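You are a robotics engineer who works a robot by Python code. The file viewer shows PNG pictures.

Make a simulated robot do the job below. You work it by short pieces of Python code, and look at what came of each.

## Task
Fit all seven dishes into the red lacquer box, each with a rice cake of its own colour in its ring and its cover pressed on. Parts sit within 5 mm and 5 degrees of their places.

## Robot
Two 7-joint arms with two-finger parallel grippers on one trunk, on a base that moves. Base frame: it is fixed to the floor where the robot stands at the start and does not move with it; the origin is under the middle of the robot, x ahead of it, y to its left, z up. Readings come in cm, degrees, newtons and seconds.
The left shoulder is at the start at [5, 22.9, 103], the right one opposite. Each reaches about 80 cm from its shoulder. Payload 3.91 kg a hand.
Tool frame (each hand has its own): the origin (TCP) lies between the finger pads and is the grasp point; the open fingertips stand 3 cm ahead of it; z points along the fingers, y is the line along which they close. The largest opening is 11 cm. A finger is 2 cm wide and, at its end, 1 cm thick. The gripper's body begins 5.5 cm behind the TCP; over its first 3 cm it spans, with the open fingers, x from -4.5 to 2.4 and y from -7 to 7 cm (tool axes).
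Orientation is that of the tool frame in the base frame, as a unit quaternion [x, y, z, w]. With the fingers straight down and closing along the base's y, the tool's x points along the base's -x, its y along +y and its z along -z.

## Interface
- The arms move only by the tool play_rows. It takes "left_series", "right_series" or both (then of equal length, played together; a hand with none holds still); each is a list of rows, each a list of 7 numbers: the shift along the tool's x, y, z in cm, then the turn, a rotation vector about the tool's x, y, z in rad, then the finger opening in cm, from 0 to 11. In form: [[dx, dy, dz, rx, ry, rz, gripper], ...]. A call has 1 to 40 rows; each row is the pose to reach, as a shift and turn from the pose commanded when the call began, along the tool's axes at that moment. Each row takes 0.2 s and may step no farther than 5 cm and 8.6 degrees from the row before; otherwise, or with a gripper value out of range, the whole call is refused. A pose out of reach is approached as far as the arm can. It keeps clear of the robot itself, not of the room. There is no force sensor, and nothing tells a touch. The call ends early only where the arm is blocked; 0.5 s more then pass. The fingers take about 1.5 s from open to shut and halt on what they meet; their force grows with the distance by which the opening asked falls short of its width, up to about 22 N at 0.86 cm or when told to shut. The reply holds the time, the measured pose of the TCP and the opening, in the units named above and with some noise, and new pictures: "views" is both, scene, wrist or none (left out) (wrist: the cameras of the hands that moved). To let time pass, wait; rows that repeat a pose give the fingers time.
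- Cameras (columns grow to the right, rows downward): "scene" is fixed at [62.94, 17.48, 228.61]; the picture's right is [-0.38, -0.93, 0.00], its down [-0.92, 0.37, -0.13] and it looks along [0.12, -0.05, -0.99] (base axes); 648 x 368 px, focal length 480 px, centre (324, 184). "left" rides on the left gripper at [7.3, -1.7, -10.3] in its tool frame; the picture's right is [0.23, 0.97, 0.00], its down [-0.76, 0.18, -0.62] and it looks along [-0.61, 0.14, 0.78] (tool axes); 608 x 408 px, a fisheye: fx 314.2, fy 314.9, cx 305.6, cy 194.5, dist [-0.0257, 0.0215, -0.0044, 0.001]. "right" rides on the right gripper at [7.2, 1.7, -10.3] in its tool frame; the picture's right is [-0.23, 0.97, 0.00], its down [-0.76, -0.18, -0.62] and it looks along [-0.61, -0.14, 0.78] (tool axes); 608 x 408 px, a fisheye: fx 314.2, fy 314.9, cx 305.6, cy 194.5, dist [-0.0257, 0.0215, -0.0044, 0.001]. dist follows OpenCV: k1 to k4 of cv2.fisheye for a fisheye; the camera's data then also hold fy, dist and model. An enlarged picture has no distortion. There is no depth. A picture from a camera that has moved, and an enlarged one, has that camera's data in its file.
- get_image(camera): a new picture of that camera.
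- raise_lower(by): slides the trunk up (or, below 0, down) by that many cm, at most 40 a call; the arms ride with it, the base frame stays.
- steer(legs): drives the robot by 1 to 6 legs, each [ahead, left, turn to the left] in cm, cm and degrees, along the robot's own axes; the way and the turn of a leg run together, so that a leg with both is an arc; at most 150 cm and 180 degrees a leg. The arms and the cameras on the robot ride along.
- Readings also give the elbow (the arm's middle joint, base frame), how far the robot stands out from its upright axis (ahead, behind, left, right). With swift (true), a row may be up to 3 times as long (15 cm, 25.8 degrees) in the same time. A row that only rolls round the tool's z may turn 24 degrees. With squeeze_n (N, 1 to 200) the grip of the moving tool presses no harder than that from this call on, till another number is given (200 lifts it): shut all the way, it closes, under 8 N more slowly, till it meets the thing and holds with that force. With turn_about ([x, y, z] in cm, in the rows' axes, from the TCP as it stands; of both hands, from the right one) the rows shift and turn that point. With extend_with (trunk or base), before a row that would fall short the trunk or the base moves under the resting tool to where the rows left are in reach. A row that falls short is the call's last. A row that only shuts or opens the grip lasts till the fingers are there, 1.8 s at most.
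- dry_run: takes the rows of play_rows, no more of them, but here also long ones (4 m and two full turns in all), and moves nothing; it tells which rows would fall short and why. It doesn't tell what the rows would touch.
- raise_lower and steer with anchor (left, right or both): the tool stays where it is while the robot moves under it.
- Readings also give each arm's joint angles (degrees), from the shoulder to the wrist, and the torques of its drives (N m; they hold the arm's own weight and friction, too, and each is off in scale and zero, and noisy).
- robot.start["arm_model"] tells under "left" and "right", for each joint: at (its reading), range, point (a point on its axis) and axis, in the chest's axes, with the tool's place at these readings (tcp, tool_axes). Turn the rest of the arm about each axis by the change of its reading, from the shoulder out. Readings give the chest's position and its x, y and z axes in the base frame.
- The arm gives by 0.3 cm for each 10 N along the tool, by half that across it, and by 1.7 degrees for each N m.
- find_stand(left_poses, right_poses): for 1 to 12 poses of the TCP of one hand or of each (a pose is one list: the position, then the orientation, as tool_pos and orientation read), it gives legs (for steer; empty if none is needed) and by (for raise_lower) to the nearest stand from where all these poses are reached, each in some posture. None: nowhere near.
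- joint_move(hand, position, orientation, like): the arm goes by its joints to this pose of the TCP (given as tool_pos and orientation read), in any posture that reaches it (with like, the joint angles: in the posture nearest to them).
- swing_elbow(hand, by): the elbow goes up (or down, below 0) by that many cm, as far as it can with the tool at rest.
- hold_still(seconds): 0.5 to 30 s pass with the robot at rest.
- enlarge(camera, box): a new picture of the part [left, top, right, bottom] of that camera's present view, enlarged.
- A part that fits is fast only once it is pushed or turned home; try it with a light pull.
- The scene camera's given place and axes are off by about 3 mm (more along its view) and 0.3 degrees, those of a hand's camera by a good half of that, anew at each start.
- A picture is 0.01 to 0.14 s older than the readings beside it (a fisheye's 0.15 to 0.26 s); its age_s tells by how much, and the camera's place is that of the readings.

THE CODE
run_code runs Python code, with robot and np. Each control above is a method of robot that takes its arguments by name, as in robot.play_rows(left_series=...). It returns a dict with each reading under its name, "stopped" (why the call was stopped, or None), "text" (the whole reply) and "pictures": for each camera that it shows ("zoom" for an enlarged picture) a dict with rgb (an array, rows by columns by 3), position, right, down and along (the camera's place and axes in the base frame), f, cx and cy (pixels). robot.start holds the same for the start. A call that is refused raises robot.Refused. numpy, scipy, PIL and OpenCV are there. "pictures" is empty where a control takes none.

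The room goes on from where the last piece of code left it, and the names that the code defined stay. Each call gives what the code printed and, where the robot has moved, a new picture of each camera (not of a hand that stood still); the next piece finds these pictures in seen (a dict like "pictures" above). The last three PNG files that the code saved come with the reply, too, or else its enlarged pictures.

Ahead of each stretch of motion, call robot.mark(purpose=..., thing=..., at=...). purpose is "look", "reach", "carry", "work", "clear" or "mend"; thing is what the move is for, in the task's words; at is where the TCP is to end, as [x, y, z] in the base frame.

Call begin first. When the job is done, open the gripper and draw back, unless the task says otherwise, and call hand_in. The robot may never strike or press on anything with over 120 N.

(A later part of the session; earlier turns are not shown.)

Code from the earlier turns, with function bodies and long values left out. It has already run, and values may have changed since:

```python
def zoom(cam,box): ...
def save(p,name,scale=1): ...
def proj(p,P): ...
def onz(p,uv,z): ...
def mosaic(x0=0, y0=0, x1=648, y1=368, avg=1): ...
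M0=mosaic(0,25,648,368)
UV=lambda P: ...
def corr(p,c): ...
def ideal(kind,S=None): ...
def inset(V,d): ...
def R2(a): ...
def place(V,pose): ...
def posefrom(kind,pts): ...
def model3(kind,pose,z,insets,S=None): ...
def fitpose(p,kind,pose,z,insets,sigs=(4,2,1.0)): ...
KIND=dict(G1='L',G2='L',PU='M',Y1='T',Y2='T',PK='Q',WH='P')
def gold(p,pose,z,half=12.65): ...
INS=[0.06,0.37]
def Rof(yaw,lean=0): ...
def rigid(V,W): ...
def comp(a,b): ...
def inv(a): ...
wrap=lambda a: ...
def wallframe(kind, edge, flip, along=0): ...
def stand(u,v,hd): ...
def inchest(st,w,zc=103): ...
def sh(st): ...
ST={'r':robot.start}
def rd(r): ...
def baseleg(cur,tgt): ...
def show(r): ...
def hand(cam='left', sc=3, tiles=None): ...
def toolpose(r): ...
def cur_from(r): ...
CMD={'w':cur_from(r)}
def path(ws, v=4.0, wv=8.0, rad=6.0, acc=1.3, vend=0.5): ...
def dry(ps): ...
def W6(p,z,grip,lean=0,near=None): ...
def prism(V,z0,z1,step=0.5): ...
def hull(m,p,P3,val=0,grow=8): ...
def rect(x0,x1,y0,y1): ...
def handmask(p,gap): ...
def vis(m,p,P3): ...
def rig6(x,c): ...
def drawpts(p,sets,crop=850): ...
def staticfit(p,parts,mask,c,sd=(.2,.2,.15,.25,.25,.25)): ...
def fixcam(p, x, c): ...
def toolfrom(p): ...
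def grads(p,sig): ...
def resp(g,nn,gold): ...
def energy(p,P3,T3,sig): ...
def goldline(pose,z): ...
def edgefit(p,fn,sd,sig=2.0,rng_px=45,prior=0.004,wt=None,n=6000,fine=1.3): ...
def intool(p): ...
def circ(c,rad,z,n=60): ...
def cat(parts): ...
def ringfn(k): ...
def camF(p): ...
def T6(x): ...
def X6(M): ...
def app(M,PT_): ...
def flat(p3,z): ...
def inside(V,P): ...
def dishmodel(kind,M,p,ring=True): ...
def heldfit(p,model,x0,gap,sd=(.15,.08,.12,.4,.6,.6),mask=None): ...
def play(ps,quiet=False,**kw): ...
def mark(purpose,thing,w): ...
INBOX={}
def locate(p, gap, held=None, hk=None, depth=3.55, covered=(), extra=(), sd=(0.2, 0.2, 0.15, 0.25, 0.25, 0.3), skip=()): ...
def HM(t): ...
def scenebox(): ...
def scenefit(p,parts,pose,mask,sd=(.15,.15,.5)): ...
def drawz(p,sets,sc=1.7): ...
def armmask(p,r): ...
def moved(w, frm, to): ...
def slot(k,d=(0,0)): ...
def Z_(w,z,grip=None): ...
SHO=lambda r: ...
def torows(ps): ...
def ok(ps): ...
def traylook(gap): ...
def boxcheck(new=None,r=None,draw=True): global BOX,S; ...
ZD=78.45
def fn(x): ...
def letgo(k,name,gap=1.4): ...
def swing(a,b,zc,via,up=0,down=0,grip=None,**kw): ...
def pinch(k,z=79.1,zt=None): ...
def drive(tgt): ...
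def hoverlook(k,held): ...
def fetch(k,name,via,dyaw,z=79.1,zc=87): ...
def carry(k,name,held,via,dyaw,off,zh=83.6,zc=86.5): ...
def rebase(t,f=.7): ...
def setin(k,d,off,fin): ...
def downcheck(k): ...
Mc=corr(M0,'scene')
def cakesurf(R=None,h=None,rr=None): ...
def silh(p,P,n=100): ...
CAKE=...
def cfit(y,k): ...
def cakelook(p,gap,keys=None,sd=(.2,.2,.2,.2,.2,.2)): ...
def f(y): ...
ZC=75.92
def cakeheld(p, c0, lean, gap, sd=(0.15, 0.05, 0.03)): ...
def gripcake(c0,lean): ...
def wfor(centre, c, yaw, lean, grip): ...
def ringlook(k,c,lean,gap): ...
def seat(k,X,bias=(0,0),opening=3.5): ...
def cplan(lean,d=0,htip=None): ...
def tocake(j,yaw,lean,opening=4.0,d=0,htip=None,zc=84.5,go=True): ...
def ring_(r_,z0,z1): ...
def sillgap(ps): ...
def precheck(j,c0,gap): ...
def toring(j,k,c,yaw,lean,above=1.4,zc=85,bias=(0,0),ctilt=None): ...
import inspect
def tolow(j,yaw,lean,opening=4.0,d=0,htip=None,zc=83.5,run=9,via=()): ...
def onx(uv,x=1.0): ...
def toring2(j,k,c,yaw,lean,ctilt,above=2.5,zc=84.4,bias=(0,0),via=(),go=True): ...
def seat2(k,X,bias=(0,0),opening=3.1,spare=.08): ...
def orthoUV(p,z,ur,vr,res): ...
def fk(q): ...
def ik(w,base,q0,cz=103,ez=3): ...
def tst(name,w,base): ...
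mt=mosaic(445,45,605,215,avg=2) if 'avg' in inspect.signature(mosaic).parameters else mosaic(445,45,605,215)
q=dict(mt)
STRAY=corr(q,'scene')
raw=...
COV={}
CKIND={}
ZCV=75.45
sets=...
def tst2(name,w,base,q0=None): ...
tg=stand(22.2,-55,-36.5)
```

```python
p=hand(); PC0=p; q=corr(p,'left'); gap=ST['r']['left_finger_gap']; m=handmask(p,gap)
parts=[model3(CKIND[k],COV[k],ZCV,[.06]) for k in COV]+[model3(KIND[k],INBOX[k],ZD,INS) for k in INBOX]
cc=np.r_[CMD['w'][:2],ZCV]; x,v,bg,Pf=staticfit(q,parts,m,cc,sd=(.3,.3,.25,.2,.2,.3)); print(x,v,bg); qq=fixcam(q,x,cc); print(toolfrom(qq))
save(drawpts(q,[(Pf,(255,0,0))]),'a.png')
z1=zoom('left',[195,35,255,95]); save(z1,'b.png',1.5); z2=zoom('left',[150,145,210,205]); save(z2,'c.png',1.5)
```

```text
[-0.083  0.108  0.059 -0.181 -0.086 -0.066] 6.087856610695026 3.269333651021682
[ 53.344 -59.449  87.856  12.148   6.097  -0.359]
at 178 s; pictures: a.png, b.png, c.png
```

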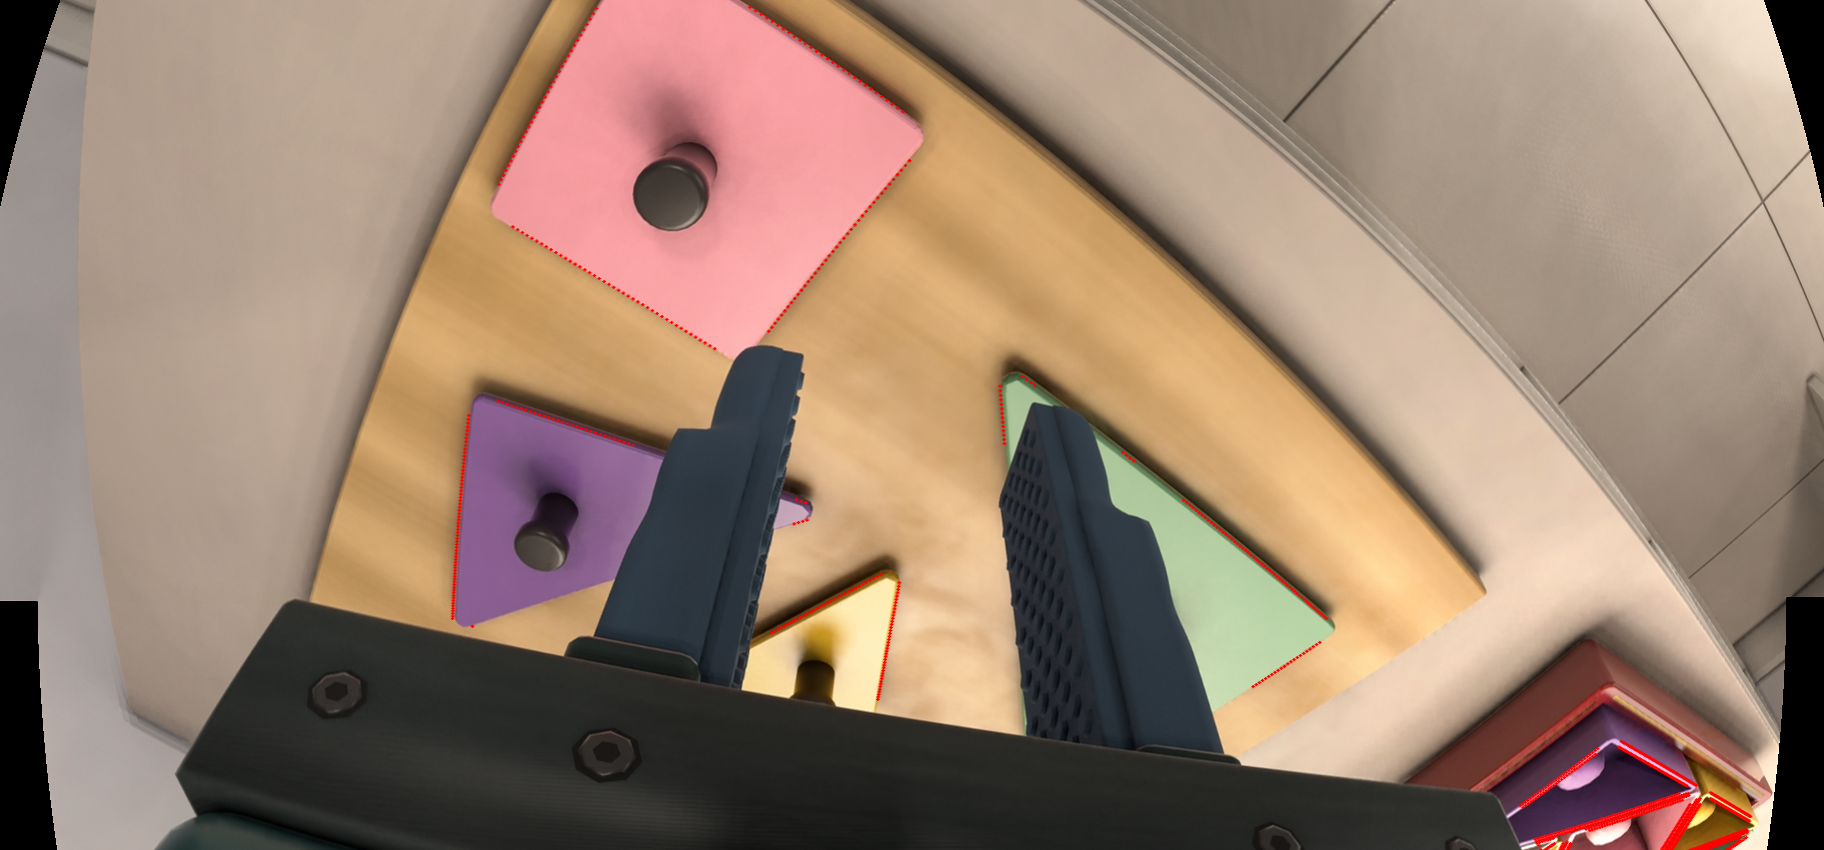

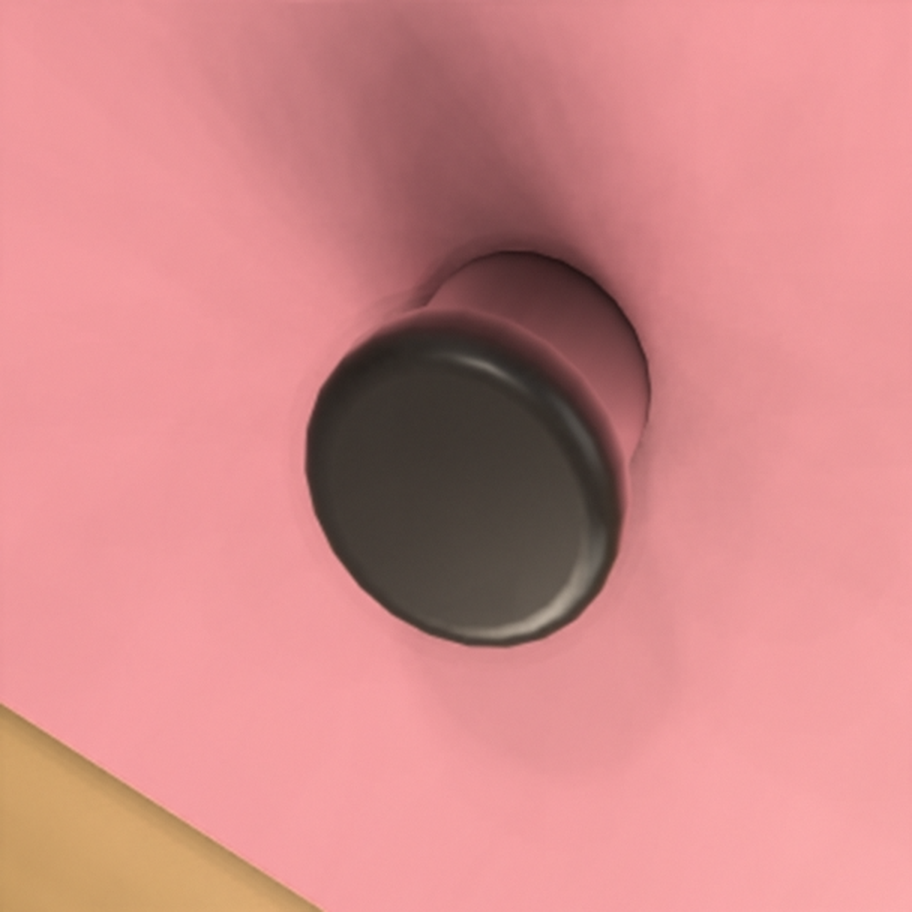

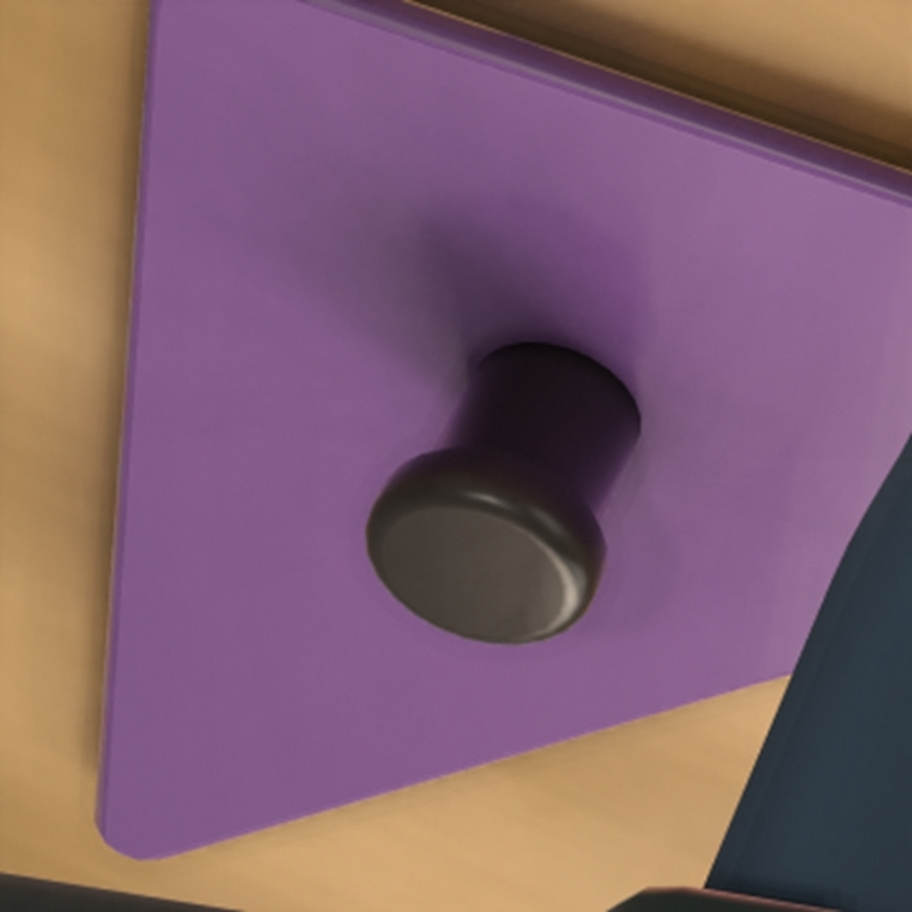

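```python
def tofly(j,yaw,lean,opening=4.0,d=0,htip=None,zc=83.5,run=6,up=True,via=()):
    c0=cplan(lean,d,htip); tgt=wfor(np.r_[CAKE[j],ZC-.2],c0,yaw,lean,opening); w=CMD['w'].copy()
    back=-np.r_[R2(yaw)@[1,0],0,0,0,0]
    a=[Z_(w,zc+.7)] if up else []; b=Z_(tgt,zc)+back*run; m_=Z_(tgt,tgt[2]+2.4)+back*1.3
    ps=path(a+list(via)+[b,m_,tgt],rad=([max(zc+.7-w[2]-3,.5)] if up else [])+[8]*len(via)+[5,1.2],v=4.2,acc=1.0)
    print('to',tgt.round(2),len(ps),'rows, sill',sillgap(ps)); assert ok(ps) and sillgap(ps)>1.0
    return c0,tgt,ps
c0,tgt,ps=tofly('Gb',25,13,up=False,zc=84)
print(ps.round(1))
mark('reach','green rice cake',tgt); r=play(ps)
c,t=precheck('Gb',c0,r['left_finger_gap'])
```

```text
to [ 91.48 -25.96  78.54  25.    13.     4.  ] 18 rows, sill 6.1
[[ 53.8 -59.   88.   12.3   6.1   3.6]
 [ 54.9 -58.   87.8  12.7   6.3   3.6]
 [ 56.6 -56.3  87.6  13.4   6.7   3.6]
 [ 59.1 -54.   87.3  14.4   7.2   3.7]
 [ 61.9 -51.3  87.   15.5   7.8   3.7]
 [ 64.8 -48.6  86.6  16.6   8.4   3.7]
 [ 67.6 -45.9  86.3  17.8   9.1   3.8]
 [ 70.5 -43.2  85.9  18.9   9.7   3.8]
 [ 73.3 -40.5  85.6  20.   10.3   3.8]
 [ 76.2 -37.8  85.2  21.1  10.9   3.9]
 [ 79.  -35.1  84.9  22.3  11.5   3.9]
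 [ 81.9 -32.4  84.5  23.4  12.1   3.9]
 [ 84.8 -29.8  84.   24.4  12.7   4. ]
 [ 87.5 -27.9  82.9  25.   13.    4. ]
 [ 89.6 -26.9  81.5  25.   13.    4. ]
 [ 90.7 -26.3  80.   25.   13.    4. ]
 [ 91.3 -26.1  79.   25.   13.    4. ]
 [ 91.5 -26.   78.5  25.   13.    4. ]]
t 181.9 stopped None tcp [ 91.8  -26.    78.44] yaw/lean/roll [25.06 13.05 -0.55] gap 4.03 
 q [101.4, 88.7, -113.3, 57.6, -91.2, 69.5, -141.0] elbow [58.79, -23.54, 102.05] base [16.05, -57.35, -43.7] uv [ 23.33 -54.79] chest z 102.15
 cmd [ 91.48 -25.96  78.54  25.    13.     4.  ] err [ 0.32 -0.04 -0.1 ]
tool [ 91.712 -26.031  78.383  24.94   12.858  -0.59 ] 4.9 cake in hand frame [-0.066  0.188 -2.51 ] planned [ 0.024  0.    -2.898]
at 182 s; pictures: scene, left, b.png, a.png
```

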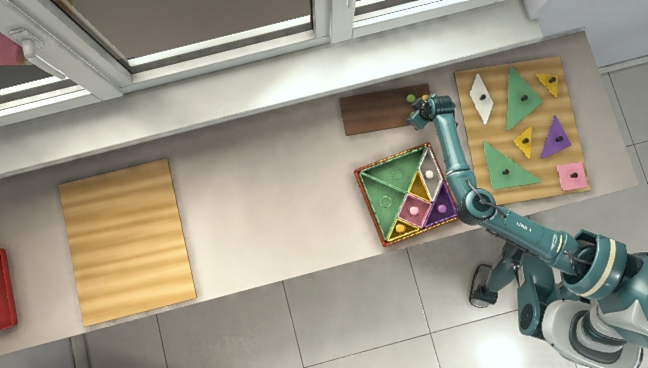

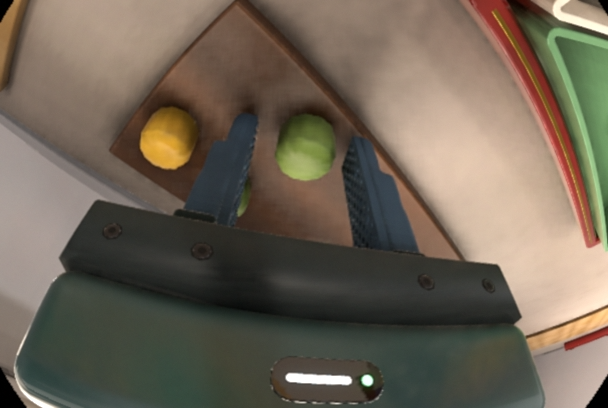

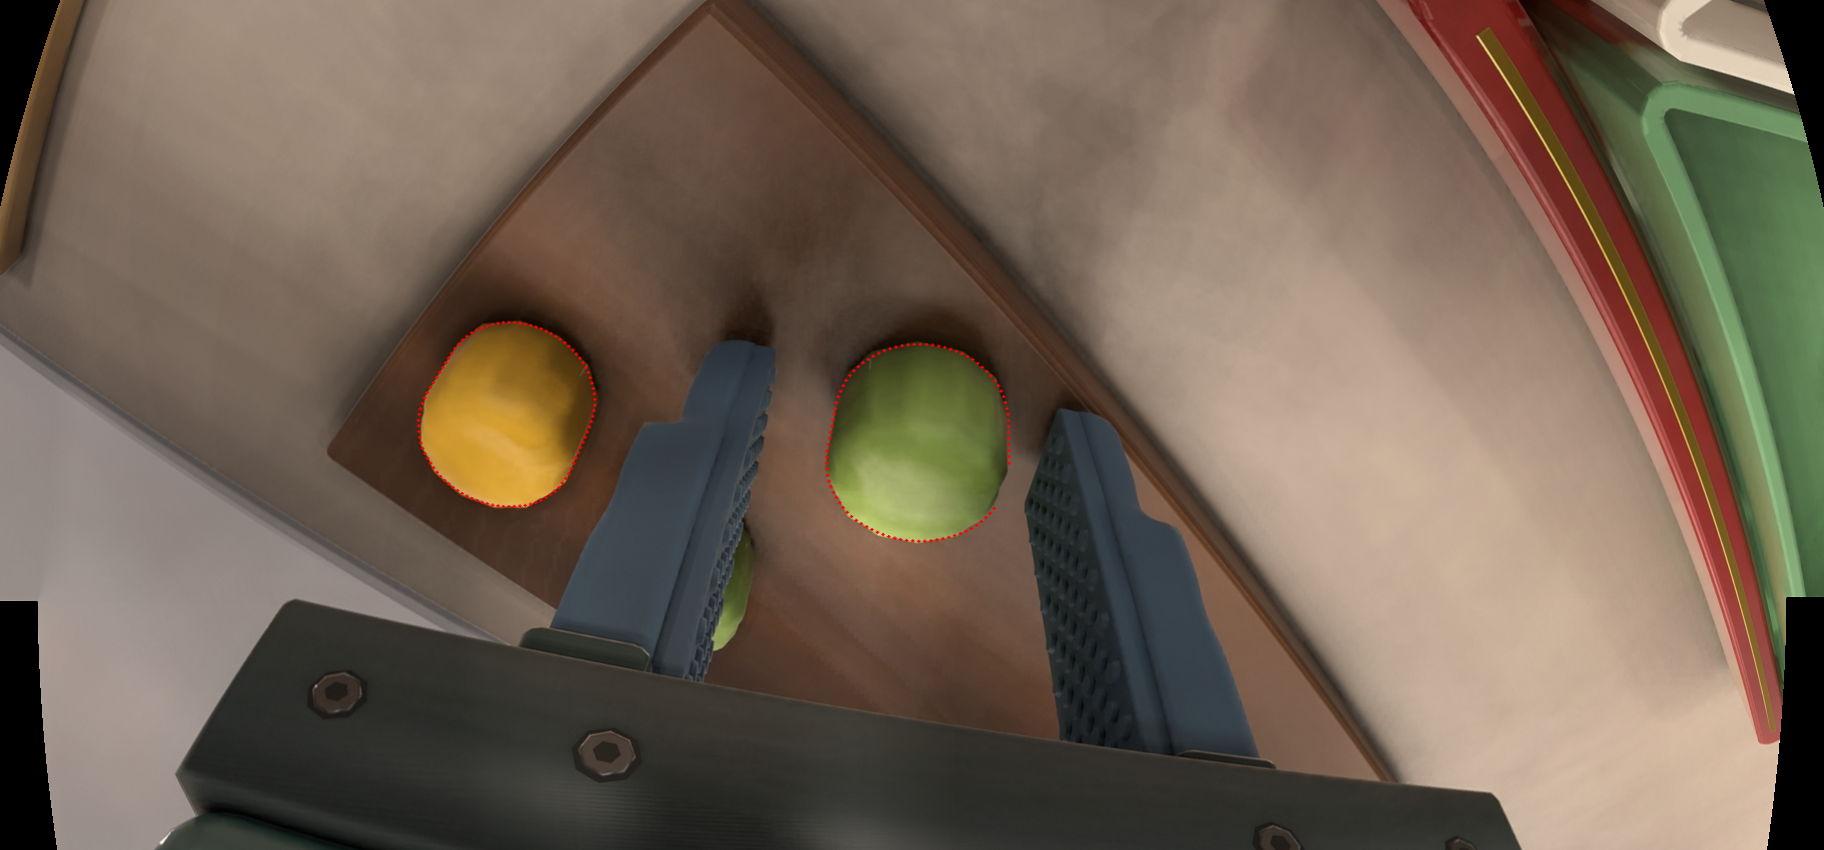

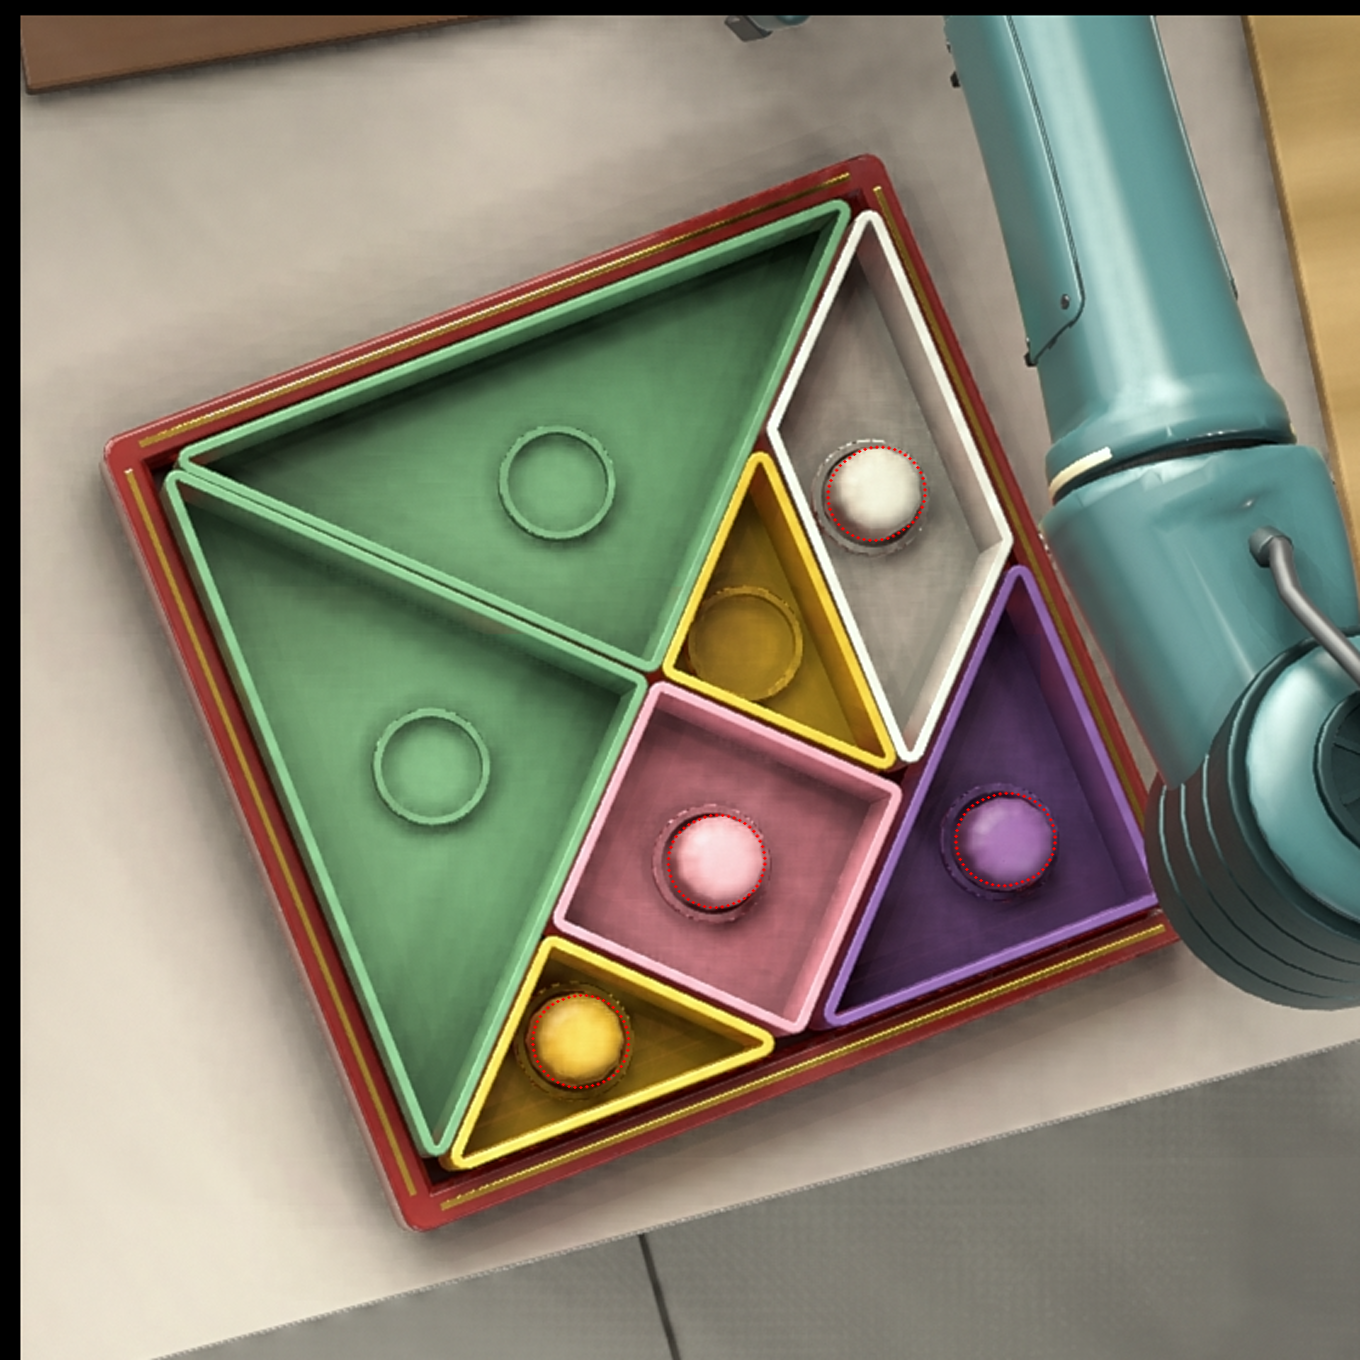

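```python
w=CMD['w'].copy(); w1=w.copy(); w1[:2]+=R2(w[3])@[-.1,.15]; w1[2]+=.42
play([w1],quiet=True)
c=gripcake(c0,13)
```

```text
t 183.6 stopped None tcp [ 91.56 -25.91  78.87] yaw/lean/roll [25.06 13.05 -0.55] gap 2.63 
 q [102.0, 89.6, -112.6, 58.7, -92.2, 70.5, -140.8] elbow [58.18, -23.26, 101.88] base [16.05, -57.35, -43.7] uv [ 23.33 -54.79] chest z 102.15
 cmd [ 91.33 -25.87  78.96  25.    13.     0.  ] err [ 0.23 -0.04 -0.09]
cake in hand [-0.035 -0.013 -2.894] 5.46 planned [ 0.02  0.   -2.9 ]
at 184 s; pictures: scene, left, c.png
```

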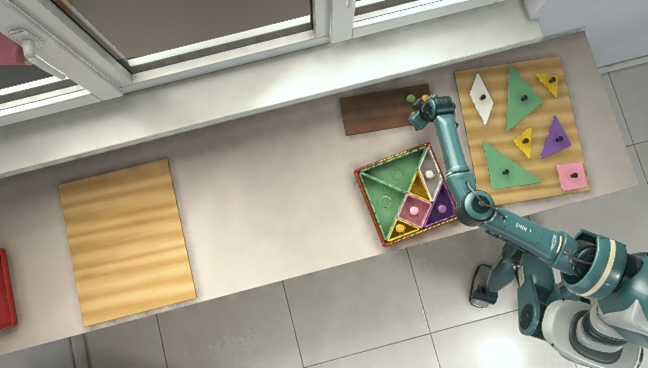

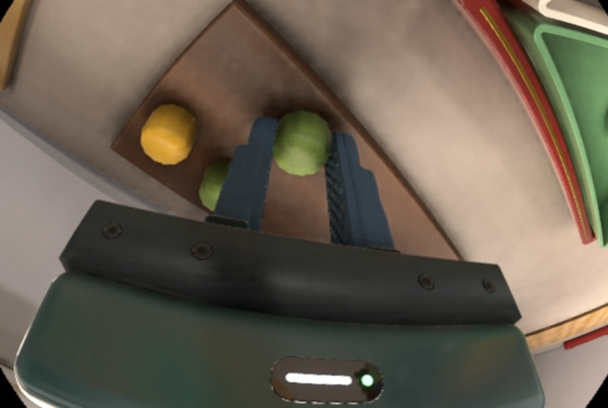

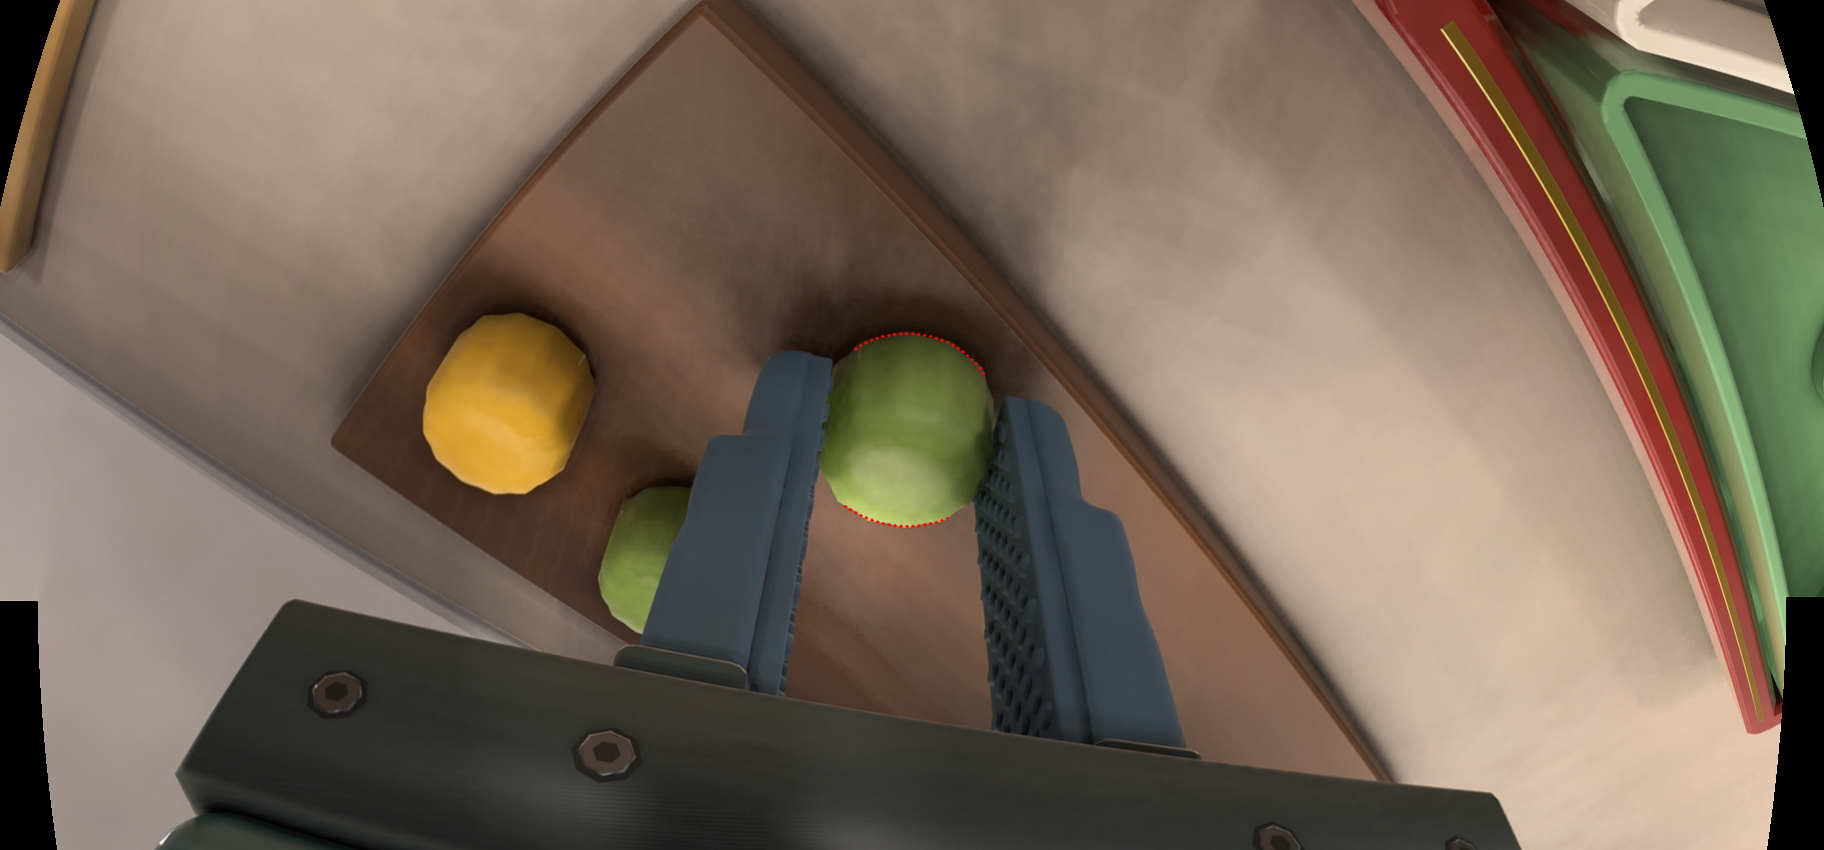

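```python
c,X,t=toring('Gb','G2',c,52,13,above=1.6,zc=85)
```

```text
to [69.43 -6.61 80.73 52.   13.    0.  ] 14 rows; sill gap 6.2
t 186.9 stopped None tcp [69.59 -6.72 80.31] yaw/lean/roll [51.84 12.79 -0.47] gap 2.62 
 q [109.6, 135.2, -95.4, 87.8, -113.3, 88.8, -132.8] elbow [37.27, -13.73, 95.31] base [16.05, -57.35, -43.7] uv [ 23.33 -54.79] chest z 102.31
 cmd [69.43 -6.61 80.73 52.   13.    0.  ] err [ 0.16 -0.11 -0.42]
cake in hand now [-0.038 -0.021 -2.895] 4.12
tool [69.513 -6.75  80.398 52.061 12.582 -0.351] 5.27 cake [69.906 -6.302 77.565] off ring [ 0.09 -0.17] above seat 1.06
at 187 s; pictures: scene, left, b.png
```

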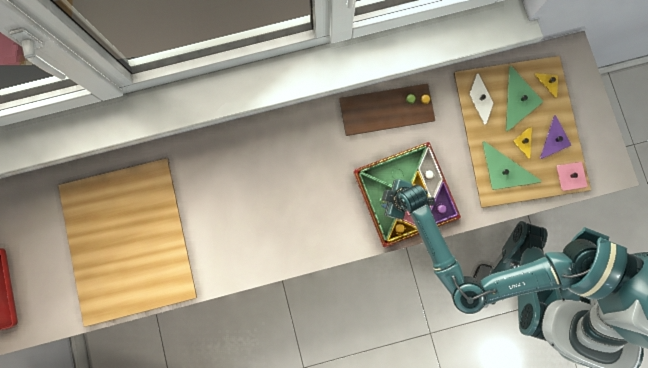

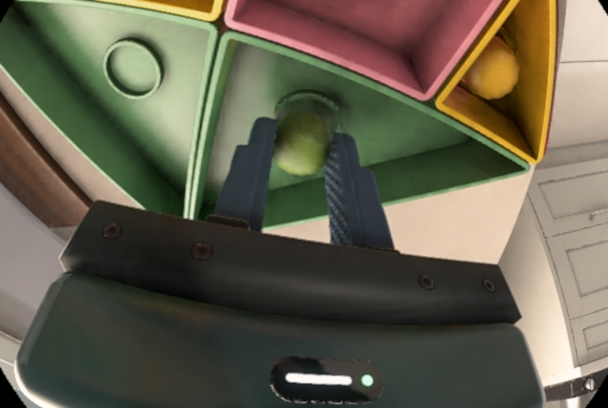

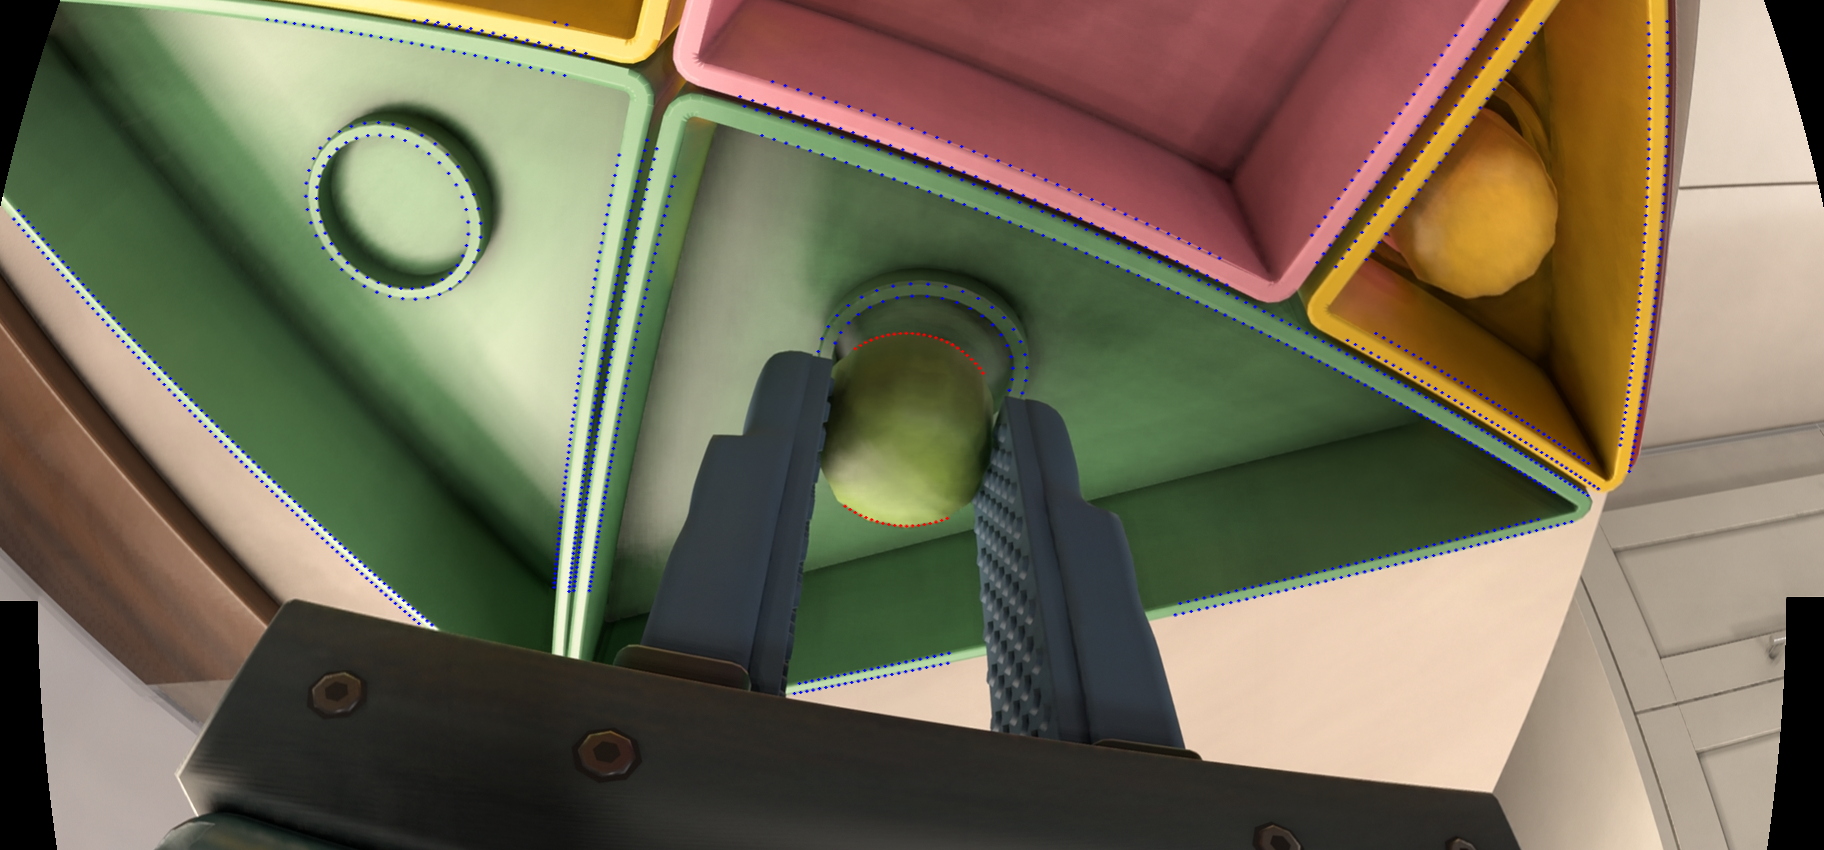

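```python
seat('G2',X,opening=3.6)
for yaw,lean in ((22,20),(25,22),(25,25)):
    tst2('Ga',wfor(np.r_[CAKE['Ga'],ZC],cplan(lean),yaw,lean,4),np.array(ST['r']['robot x, y, heading']))
```

```text
t 187.7 stopped None tcp [69.56 -6.45 79.42] yaw/lean/roll [51.85 12.9  -0.53] gap 2.62 
 q [109.8, 135.5, -97.0, 87.3, -113.5, 87.2, -132.9] elbow [37.18, -13.92, 95.13] base [16.05, -57.35, -43.7] uv [ 23.33 -54.79] chest z 102.31
 cmd [69.33 -6.44 79.69 52.   13.    0.  ] err [ 0.23 -0.01 -0.27]
z lag 0.14
  Ga       [ 113.   77. -141.   47.  -78.   56. -146.] err 0.00 margin 6 elbow 2
  Ga       [ 114.   79. -141.   50.  -83.   55. -139.] err 0.00 margin 6 elbow 2
  Ga       [ 117.   81. -141.   55.  -91.   54. -134.] err 0.00 margin 6 elbow 1
at 188 s; pictures: scene, left
```

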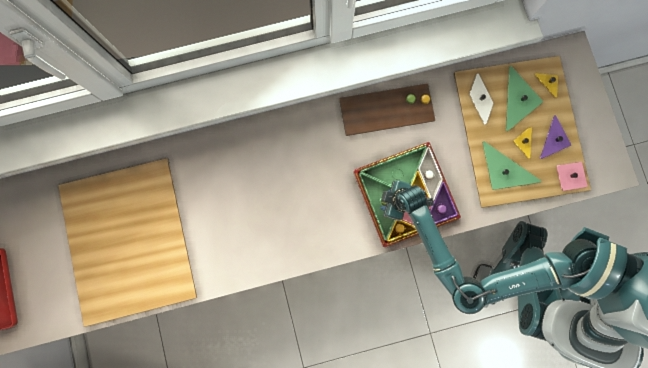

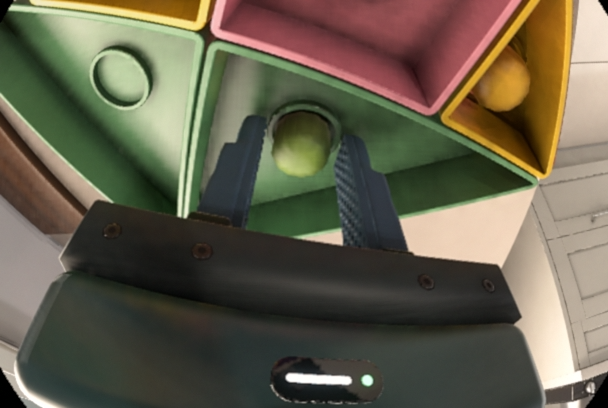

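```python
def tofly(j,yaw,lean,opening=4.0,d=0,htip=None,zc=83.8,run=6,up=True,via=(),off=(0,0,0)):
    c0=cplan(lean,d,htip); tgt=wfor(np.r_[CAKE[j],ZC]+off,c0,yaw,lean,opening); w=CMD['w'].copy()
    back=-np.r_[R2(yaw)@[1,0],0,0,0,0]
    a=[Z_(w,zc+1)] if up else []; b=Z_(tgt,zc)+back*run; m_=Z_(tgt,tgt[2]+2.6)+back*1.1
    ps=path(a+list(via)+[b,m_,tgt],rad=([max(zc+1-w[2]-3.2,.5)] if up else [])+[8]*len(via)+[5,1.2],v=4.2,acc=1.0)
    print('to',tgt.round(2),len(ps),'rows, sill',sillgap(ps)); assert ok(ps) and sillgap(ps)>1.0
    return c0,tgt,ps
c0,tgt,ps=tofly('Ga',22,21,opening=3.8,run=4,off=(-.2,.1,.15))
print(ps.round(1))
mark('reach','green rice cake',tgt); r=play(ps)
c,t=precheck('Ga',c0,r['left_finger_gap'])
```

```text
to [ 96.65 -27.39  78.9   22.    21.     3.8 ] 15 rows, sill 2.4
[[ 69.3  -6.4  80.3  52.   13.    3.6]
 [ 69.3  -6.4  81.8  52.   13.    3.6]
 [ 69.6  -6.7  84.3  51.6  13.1   3.6]
 [ 72.1  -9.   84.7  48.5  13.9   3.6]
 [ 75.  -11.9  84.6  44.8  14.9   3.6]
 [ 78.  -14.7  84.4  41.   15.9   3.7]
 [ 80.9 -17.5  84.3  37.3  16.9   3.7]
 [ 83.9 -20.3  84.2  33.5  17.9   3.7]
 [ 86.8 -23.1  84.1  29.8  18.9   3.7]
 [ 89.8 -25.9  83.9  26.   19.9   3.8]
 [ 92.6 -28.   83.5  22.9  20.7   3.8]
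 [ 94.9 -28.1  82.1  22.   21.    3.8]
 [ 96.  -27.6  80.5  22.   21.    3.8]
 [ 96.5 -27.5  79.3  22.   21.    3.8]
 [ 96.6 -27.4  78.9  22.   21.    3.8]]
t 191.9 stopped None tcp [ 96.75 -27.47  78.73] yaw/lean/roll [22.09 21.09 -0.84] gap 3.71 
 q [96.3, 80.7, -113.5, 48.1, -89.4, 59.9, -144.0] elbow [61.25, -26.93, 102.59] base [16.05, -57.35, -43.7] uv [ 23.33 -54.79] chest z 102.46
 cmd [ 96.65 -27.39  78.9   22.    21.     3.8 ] err [ 0.1  -0.08 -0.17]
tool [ 96.71  -27.608  78.76   22.499  21.033  -0.623] 5.06 cake in hand frame [ 0.144  0.076 -3.097] planned [-0.01   0.    -3.026]
at 192 s; pictures: scene, left, b.png, a.png
```

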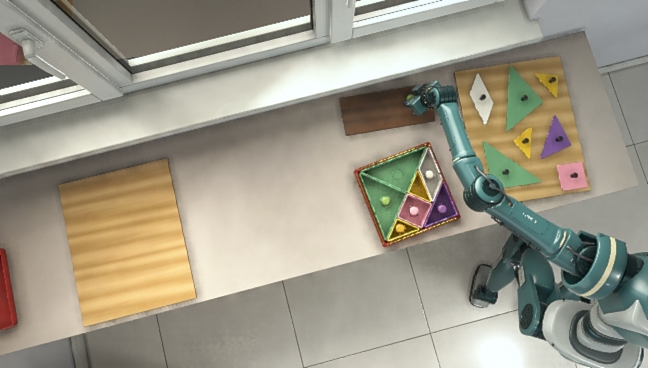

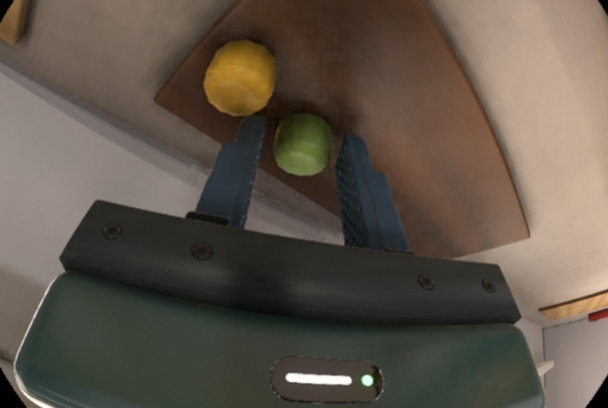

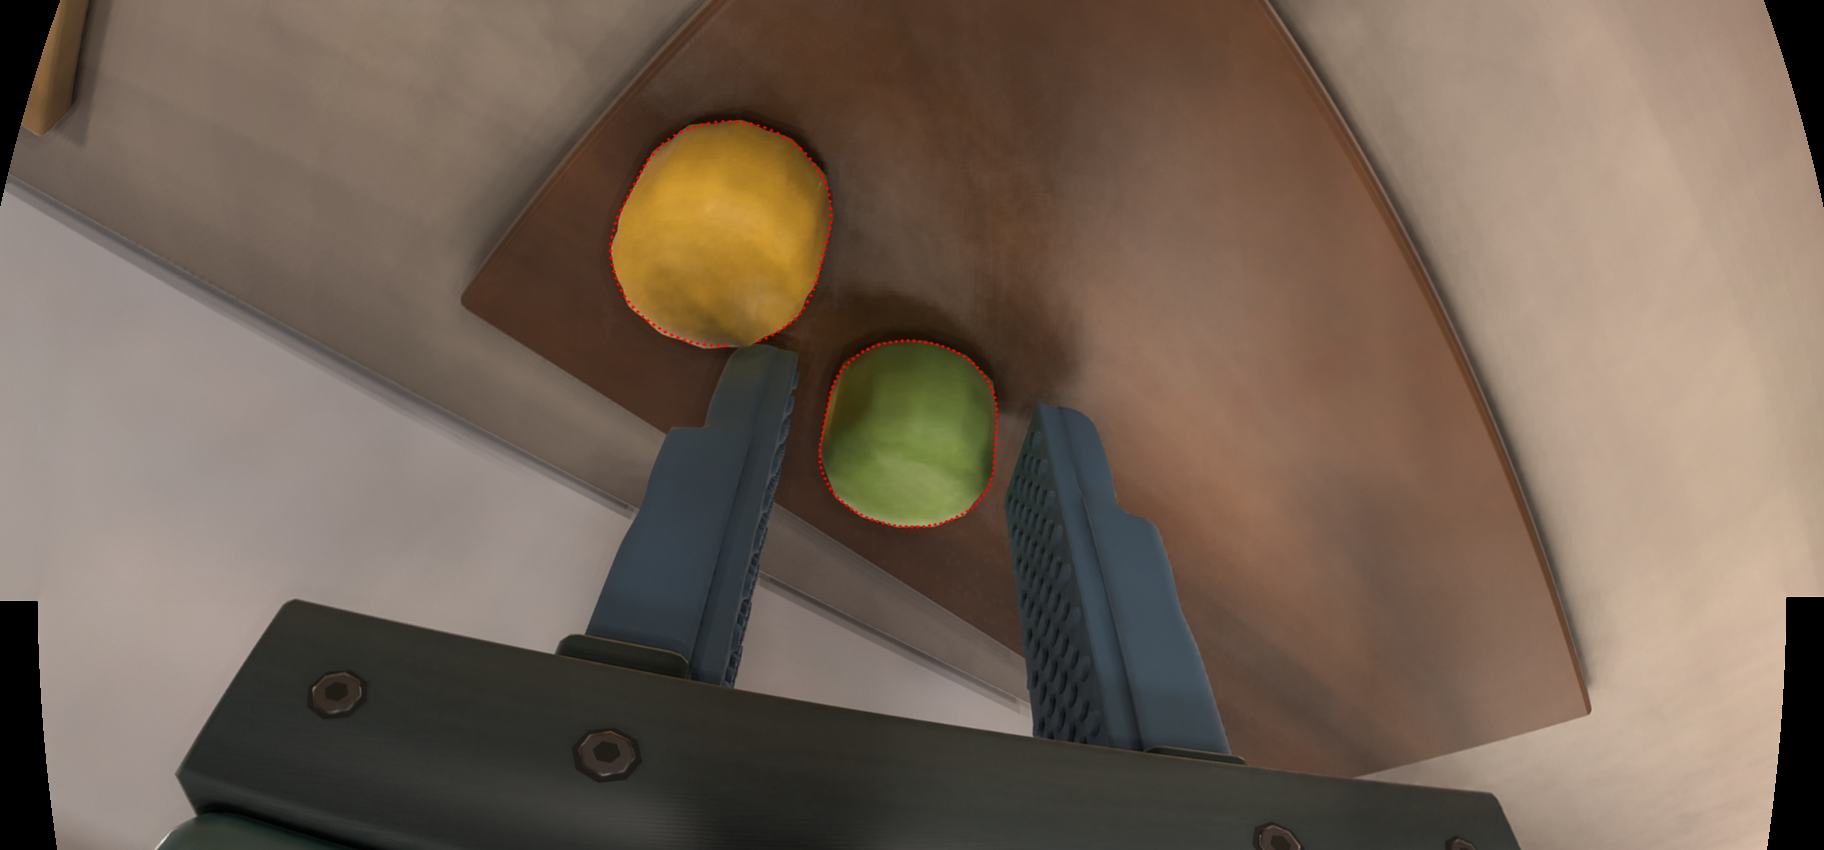

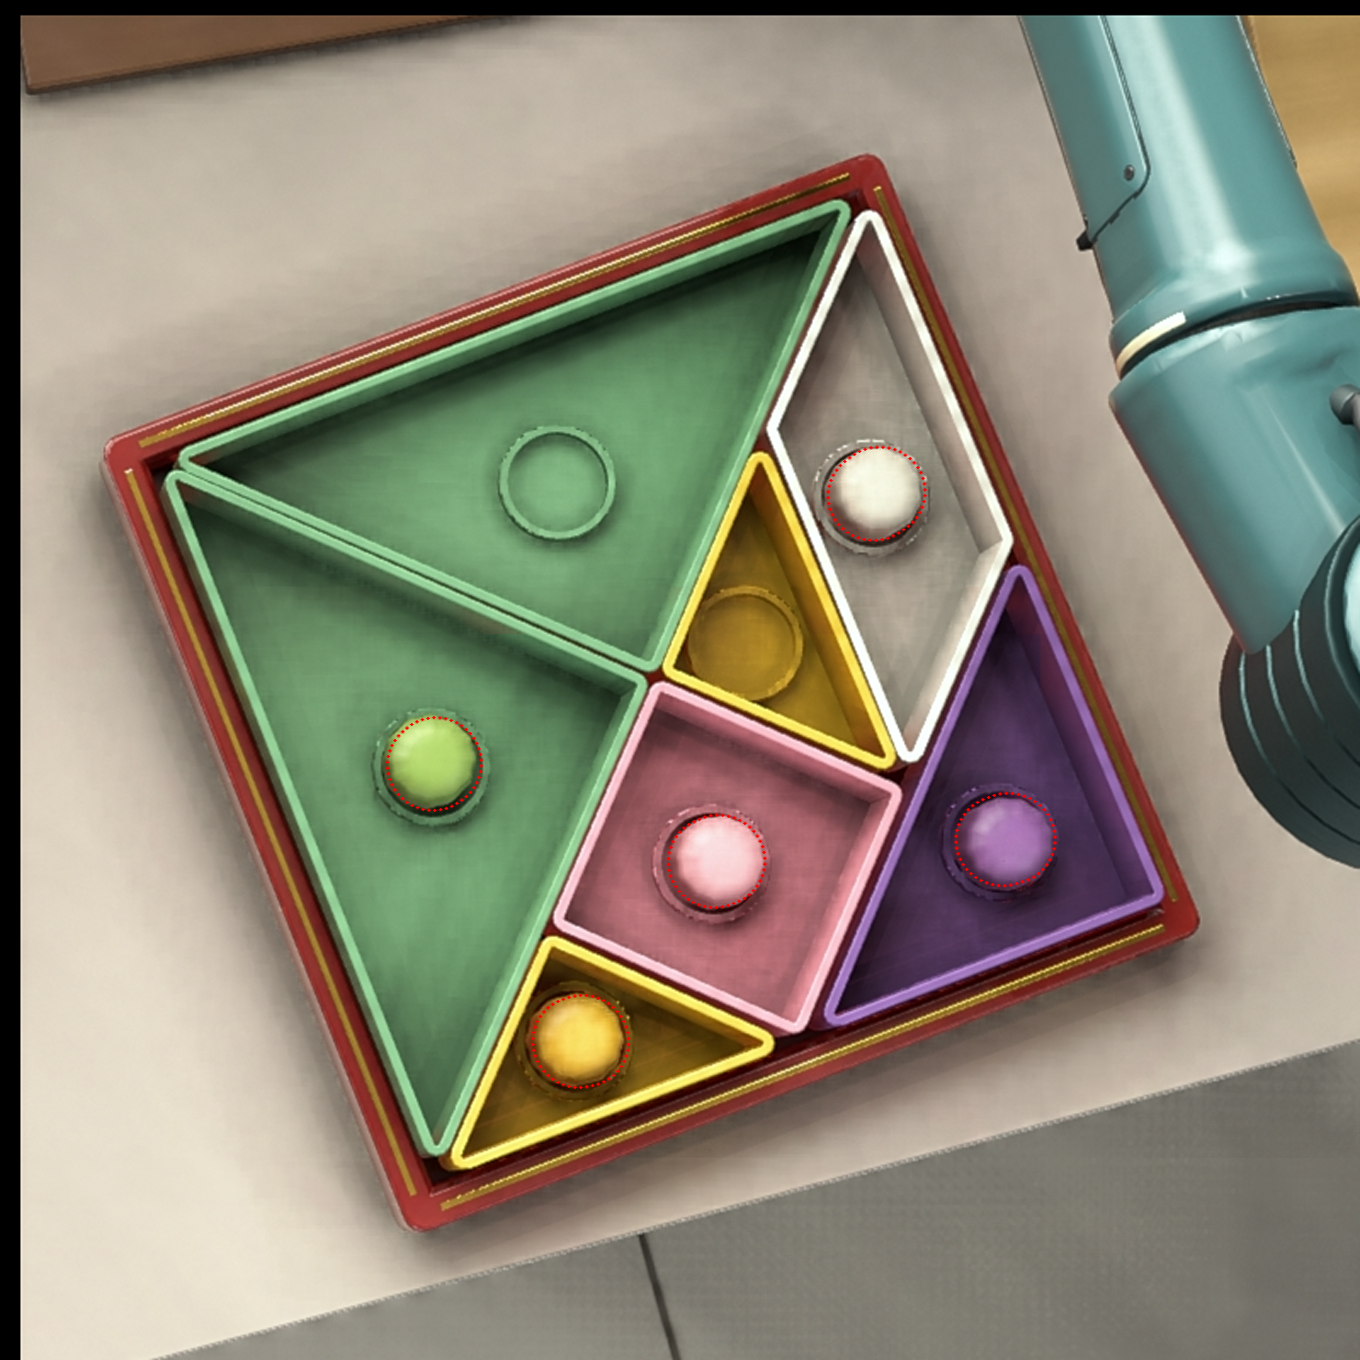

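```python
c=gripcake(c,21)
assert 2.4<ST['r']['left_finger_gap']<2.85
c,X,t=toring('Ga','G1',c,45,21,above=1.7,zc=85)
```

```text
t 193.0 stopped None tcp [ 96.76 -27.49  78.73] yaw/lean/roll [22.09 21.09 -0.84] gap 2.64 
 q [96.3, 80.7, -113.4, 48.0, -89.3, 59.9, -144.1] elbow [61.25, -26.93, 102.59] base [16.05, -57.35, -43.7] uv [ 23.33 -54.79] chest z 102.46
 cmd [ 96.65 -27.39  78.9   22.    21.     0.  ] err [ 0.11 -0.1  -0.17]
cake in hand [ 0.047 -0.004 -3.065] 6.28 planned [ 0.14  0.08 -3.1 ]
to [ 75.82 -14.18  80.84  45.    21.     0.  ] 13 rows; sill gap 2.3
t 196.0 stopped None tcp [ 76.02 -14.14  80.5 ] yaw/lean/roll [44.84 21.08 -0.6 ] gap 2.64 
 q [110.6, 127.3, -102.1, 95.3, -119.2, 83.7, -122.6] elbow [41.35, -14.19, 95.54] base [16.05, -57.35, -43.7] uv [ 23.33 -54.79] chest z 102.29
 cmd [ 75.82 -14.18  80.84  45.    21.     0.  ] err [ 0.2   0.04 -0.34]
cake in hand now [ 0.04  -0.026 -3.06 ] 6.9
tool [ 75.946 -14.298  80.527  44.984  20.932  -0.521] 5.63 cake [ 76.778 -13.526  77.683] off ring [ 0.152 -0.15 ] above seat 1.18
at 196 s; pictures: scene, left, c.png, b.png
```

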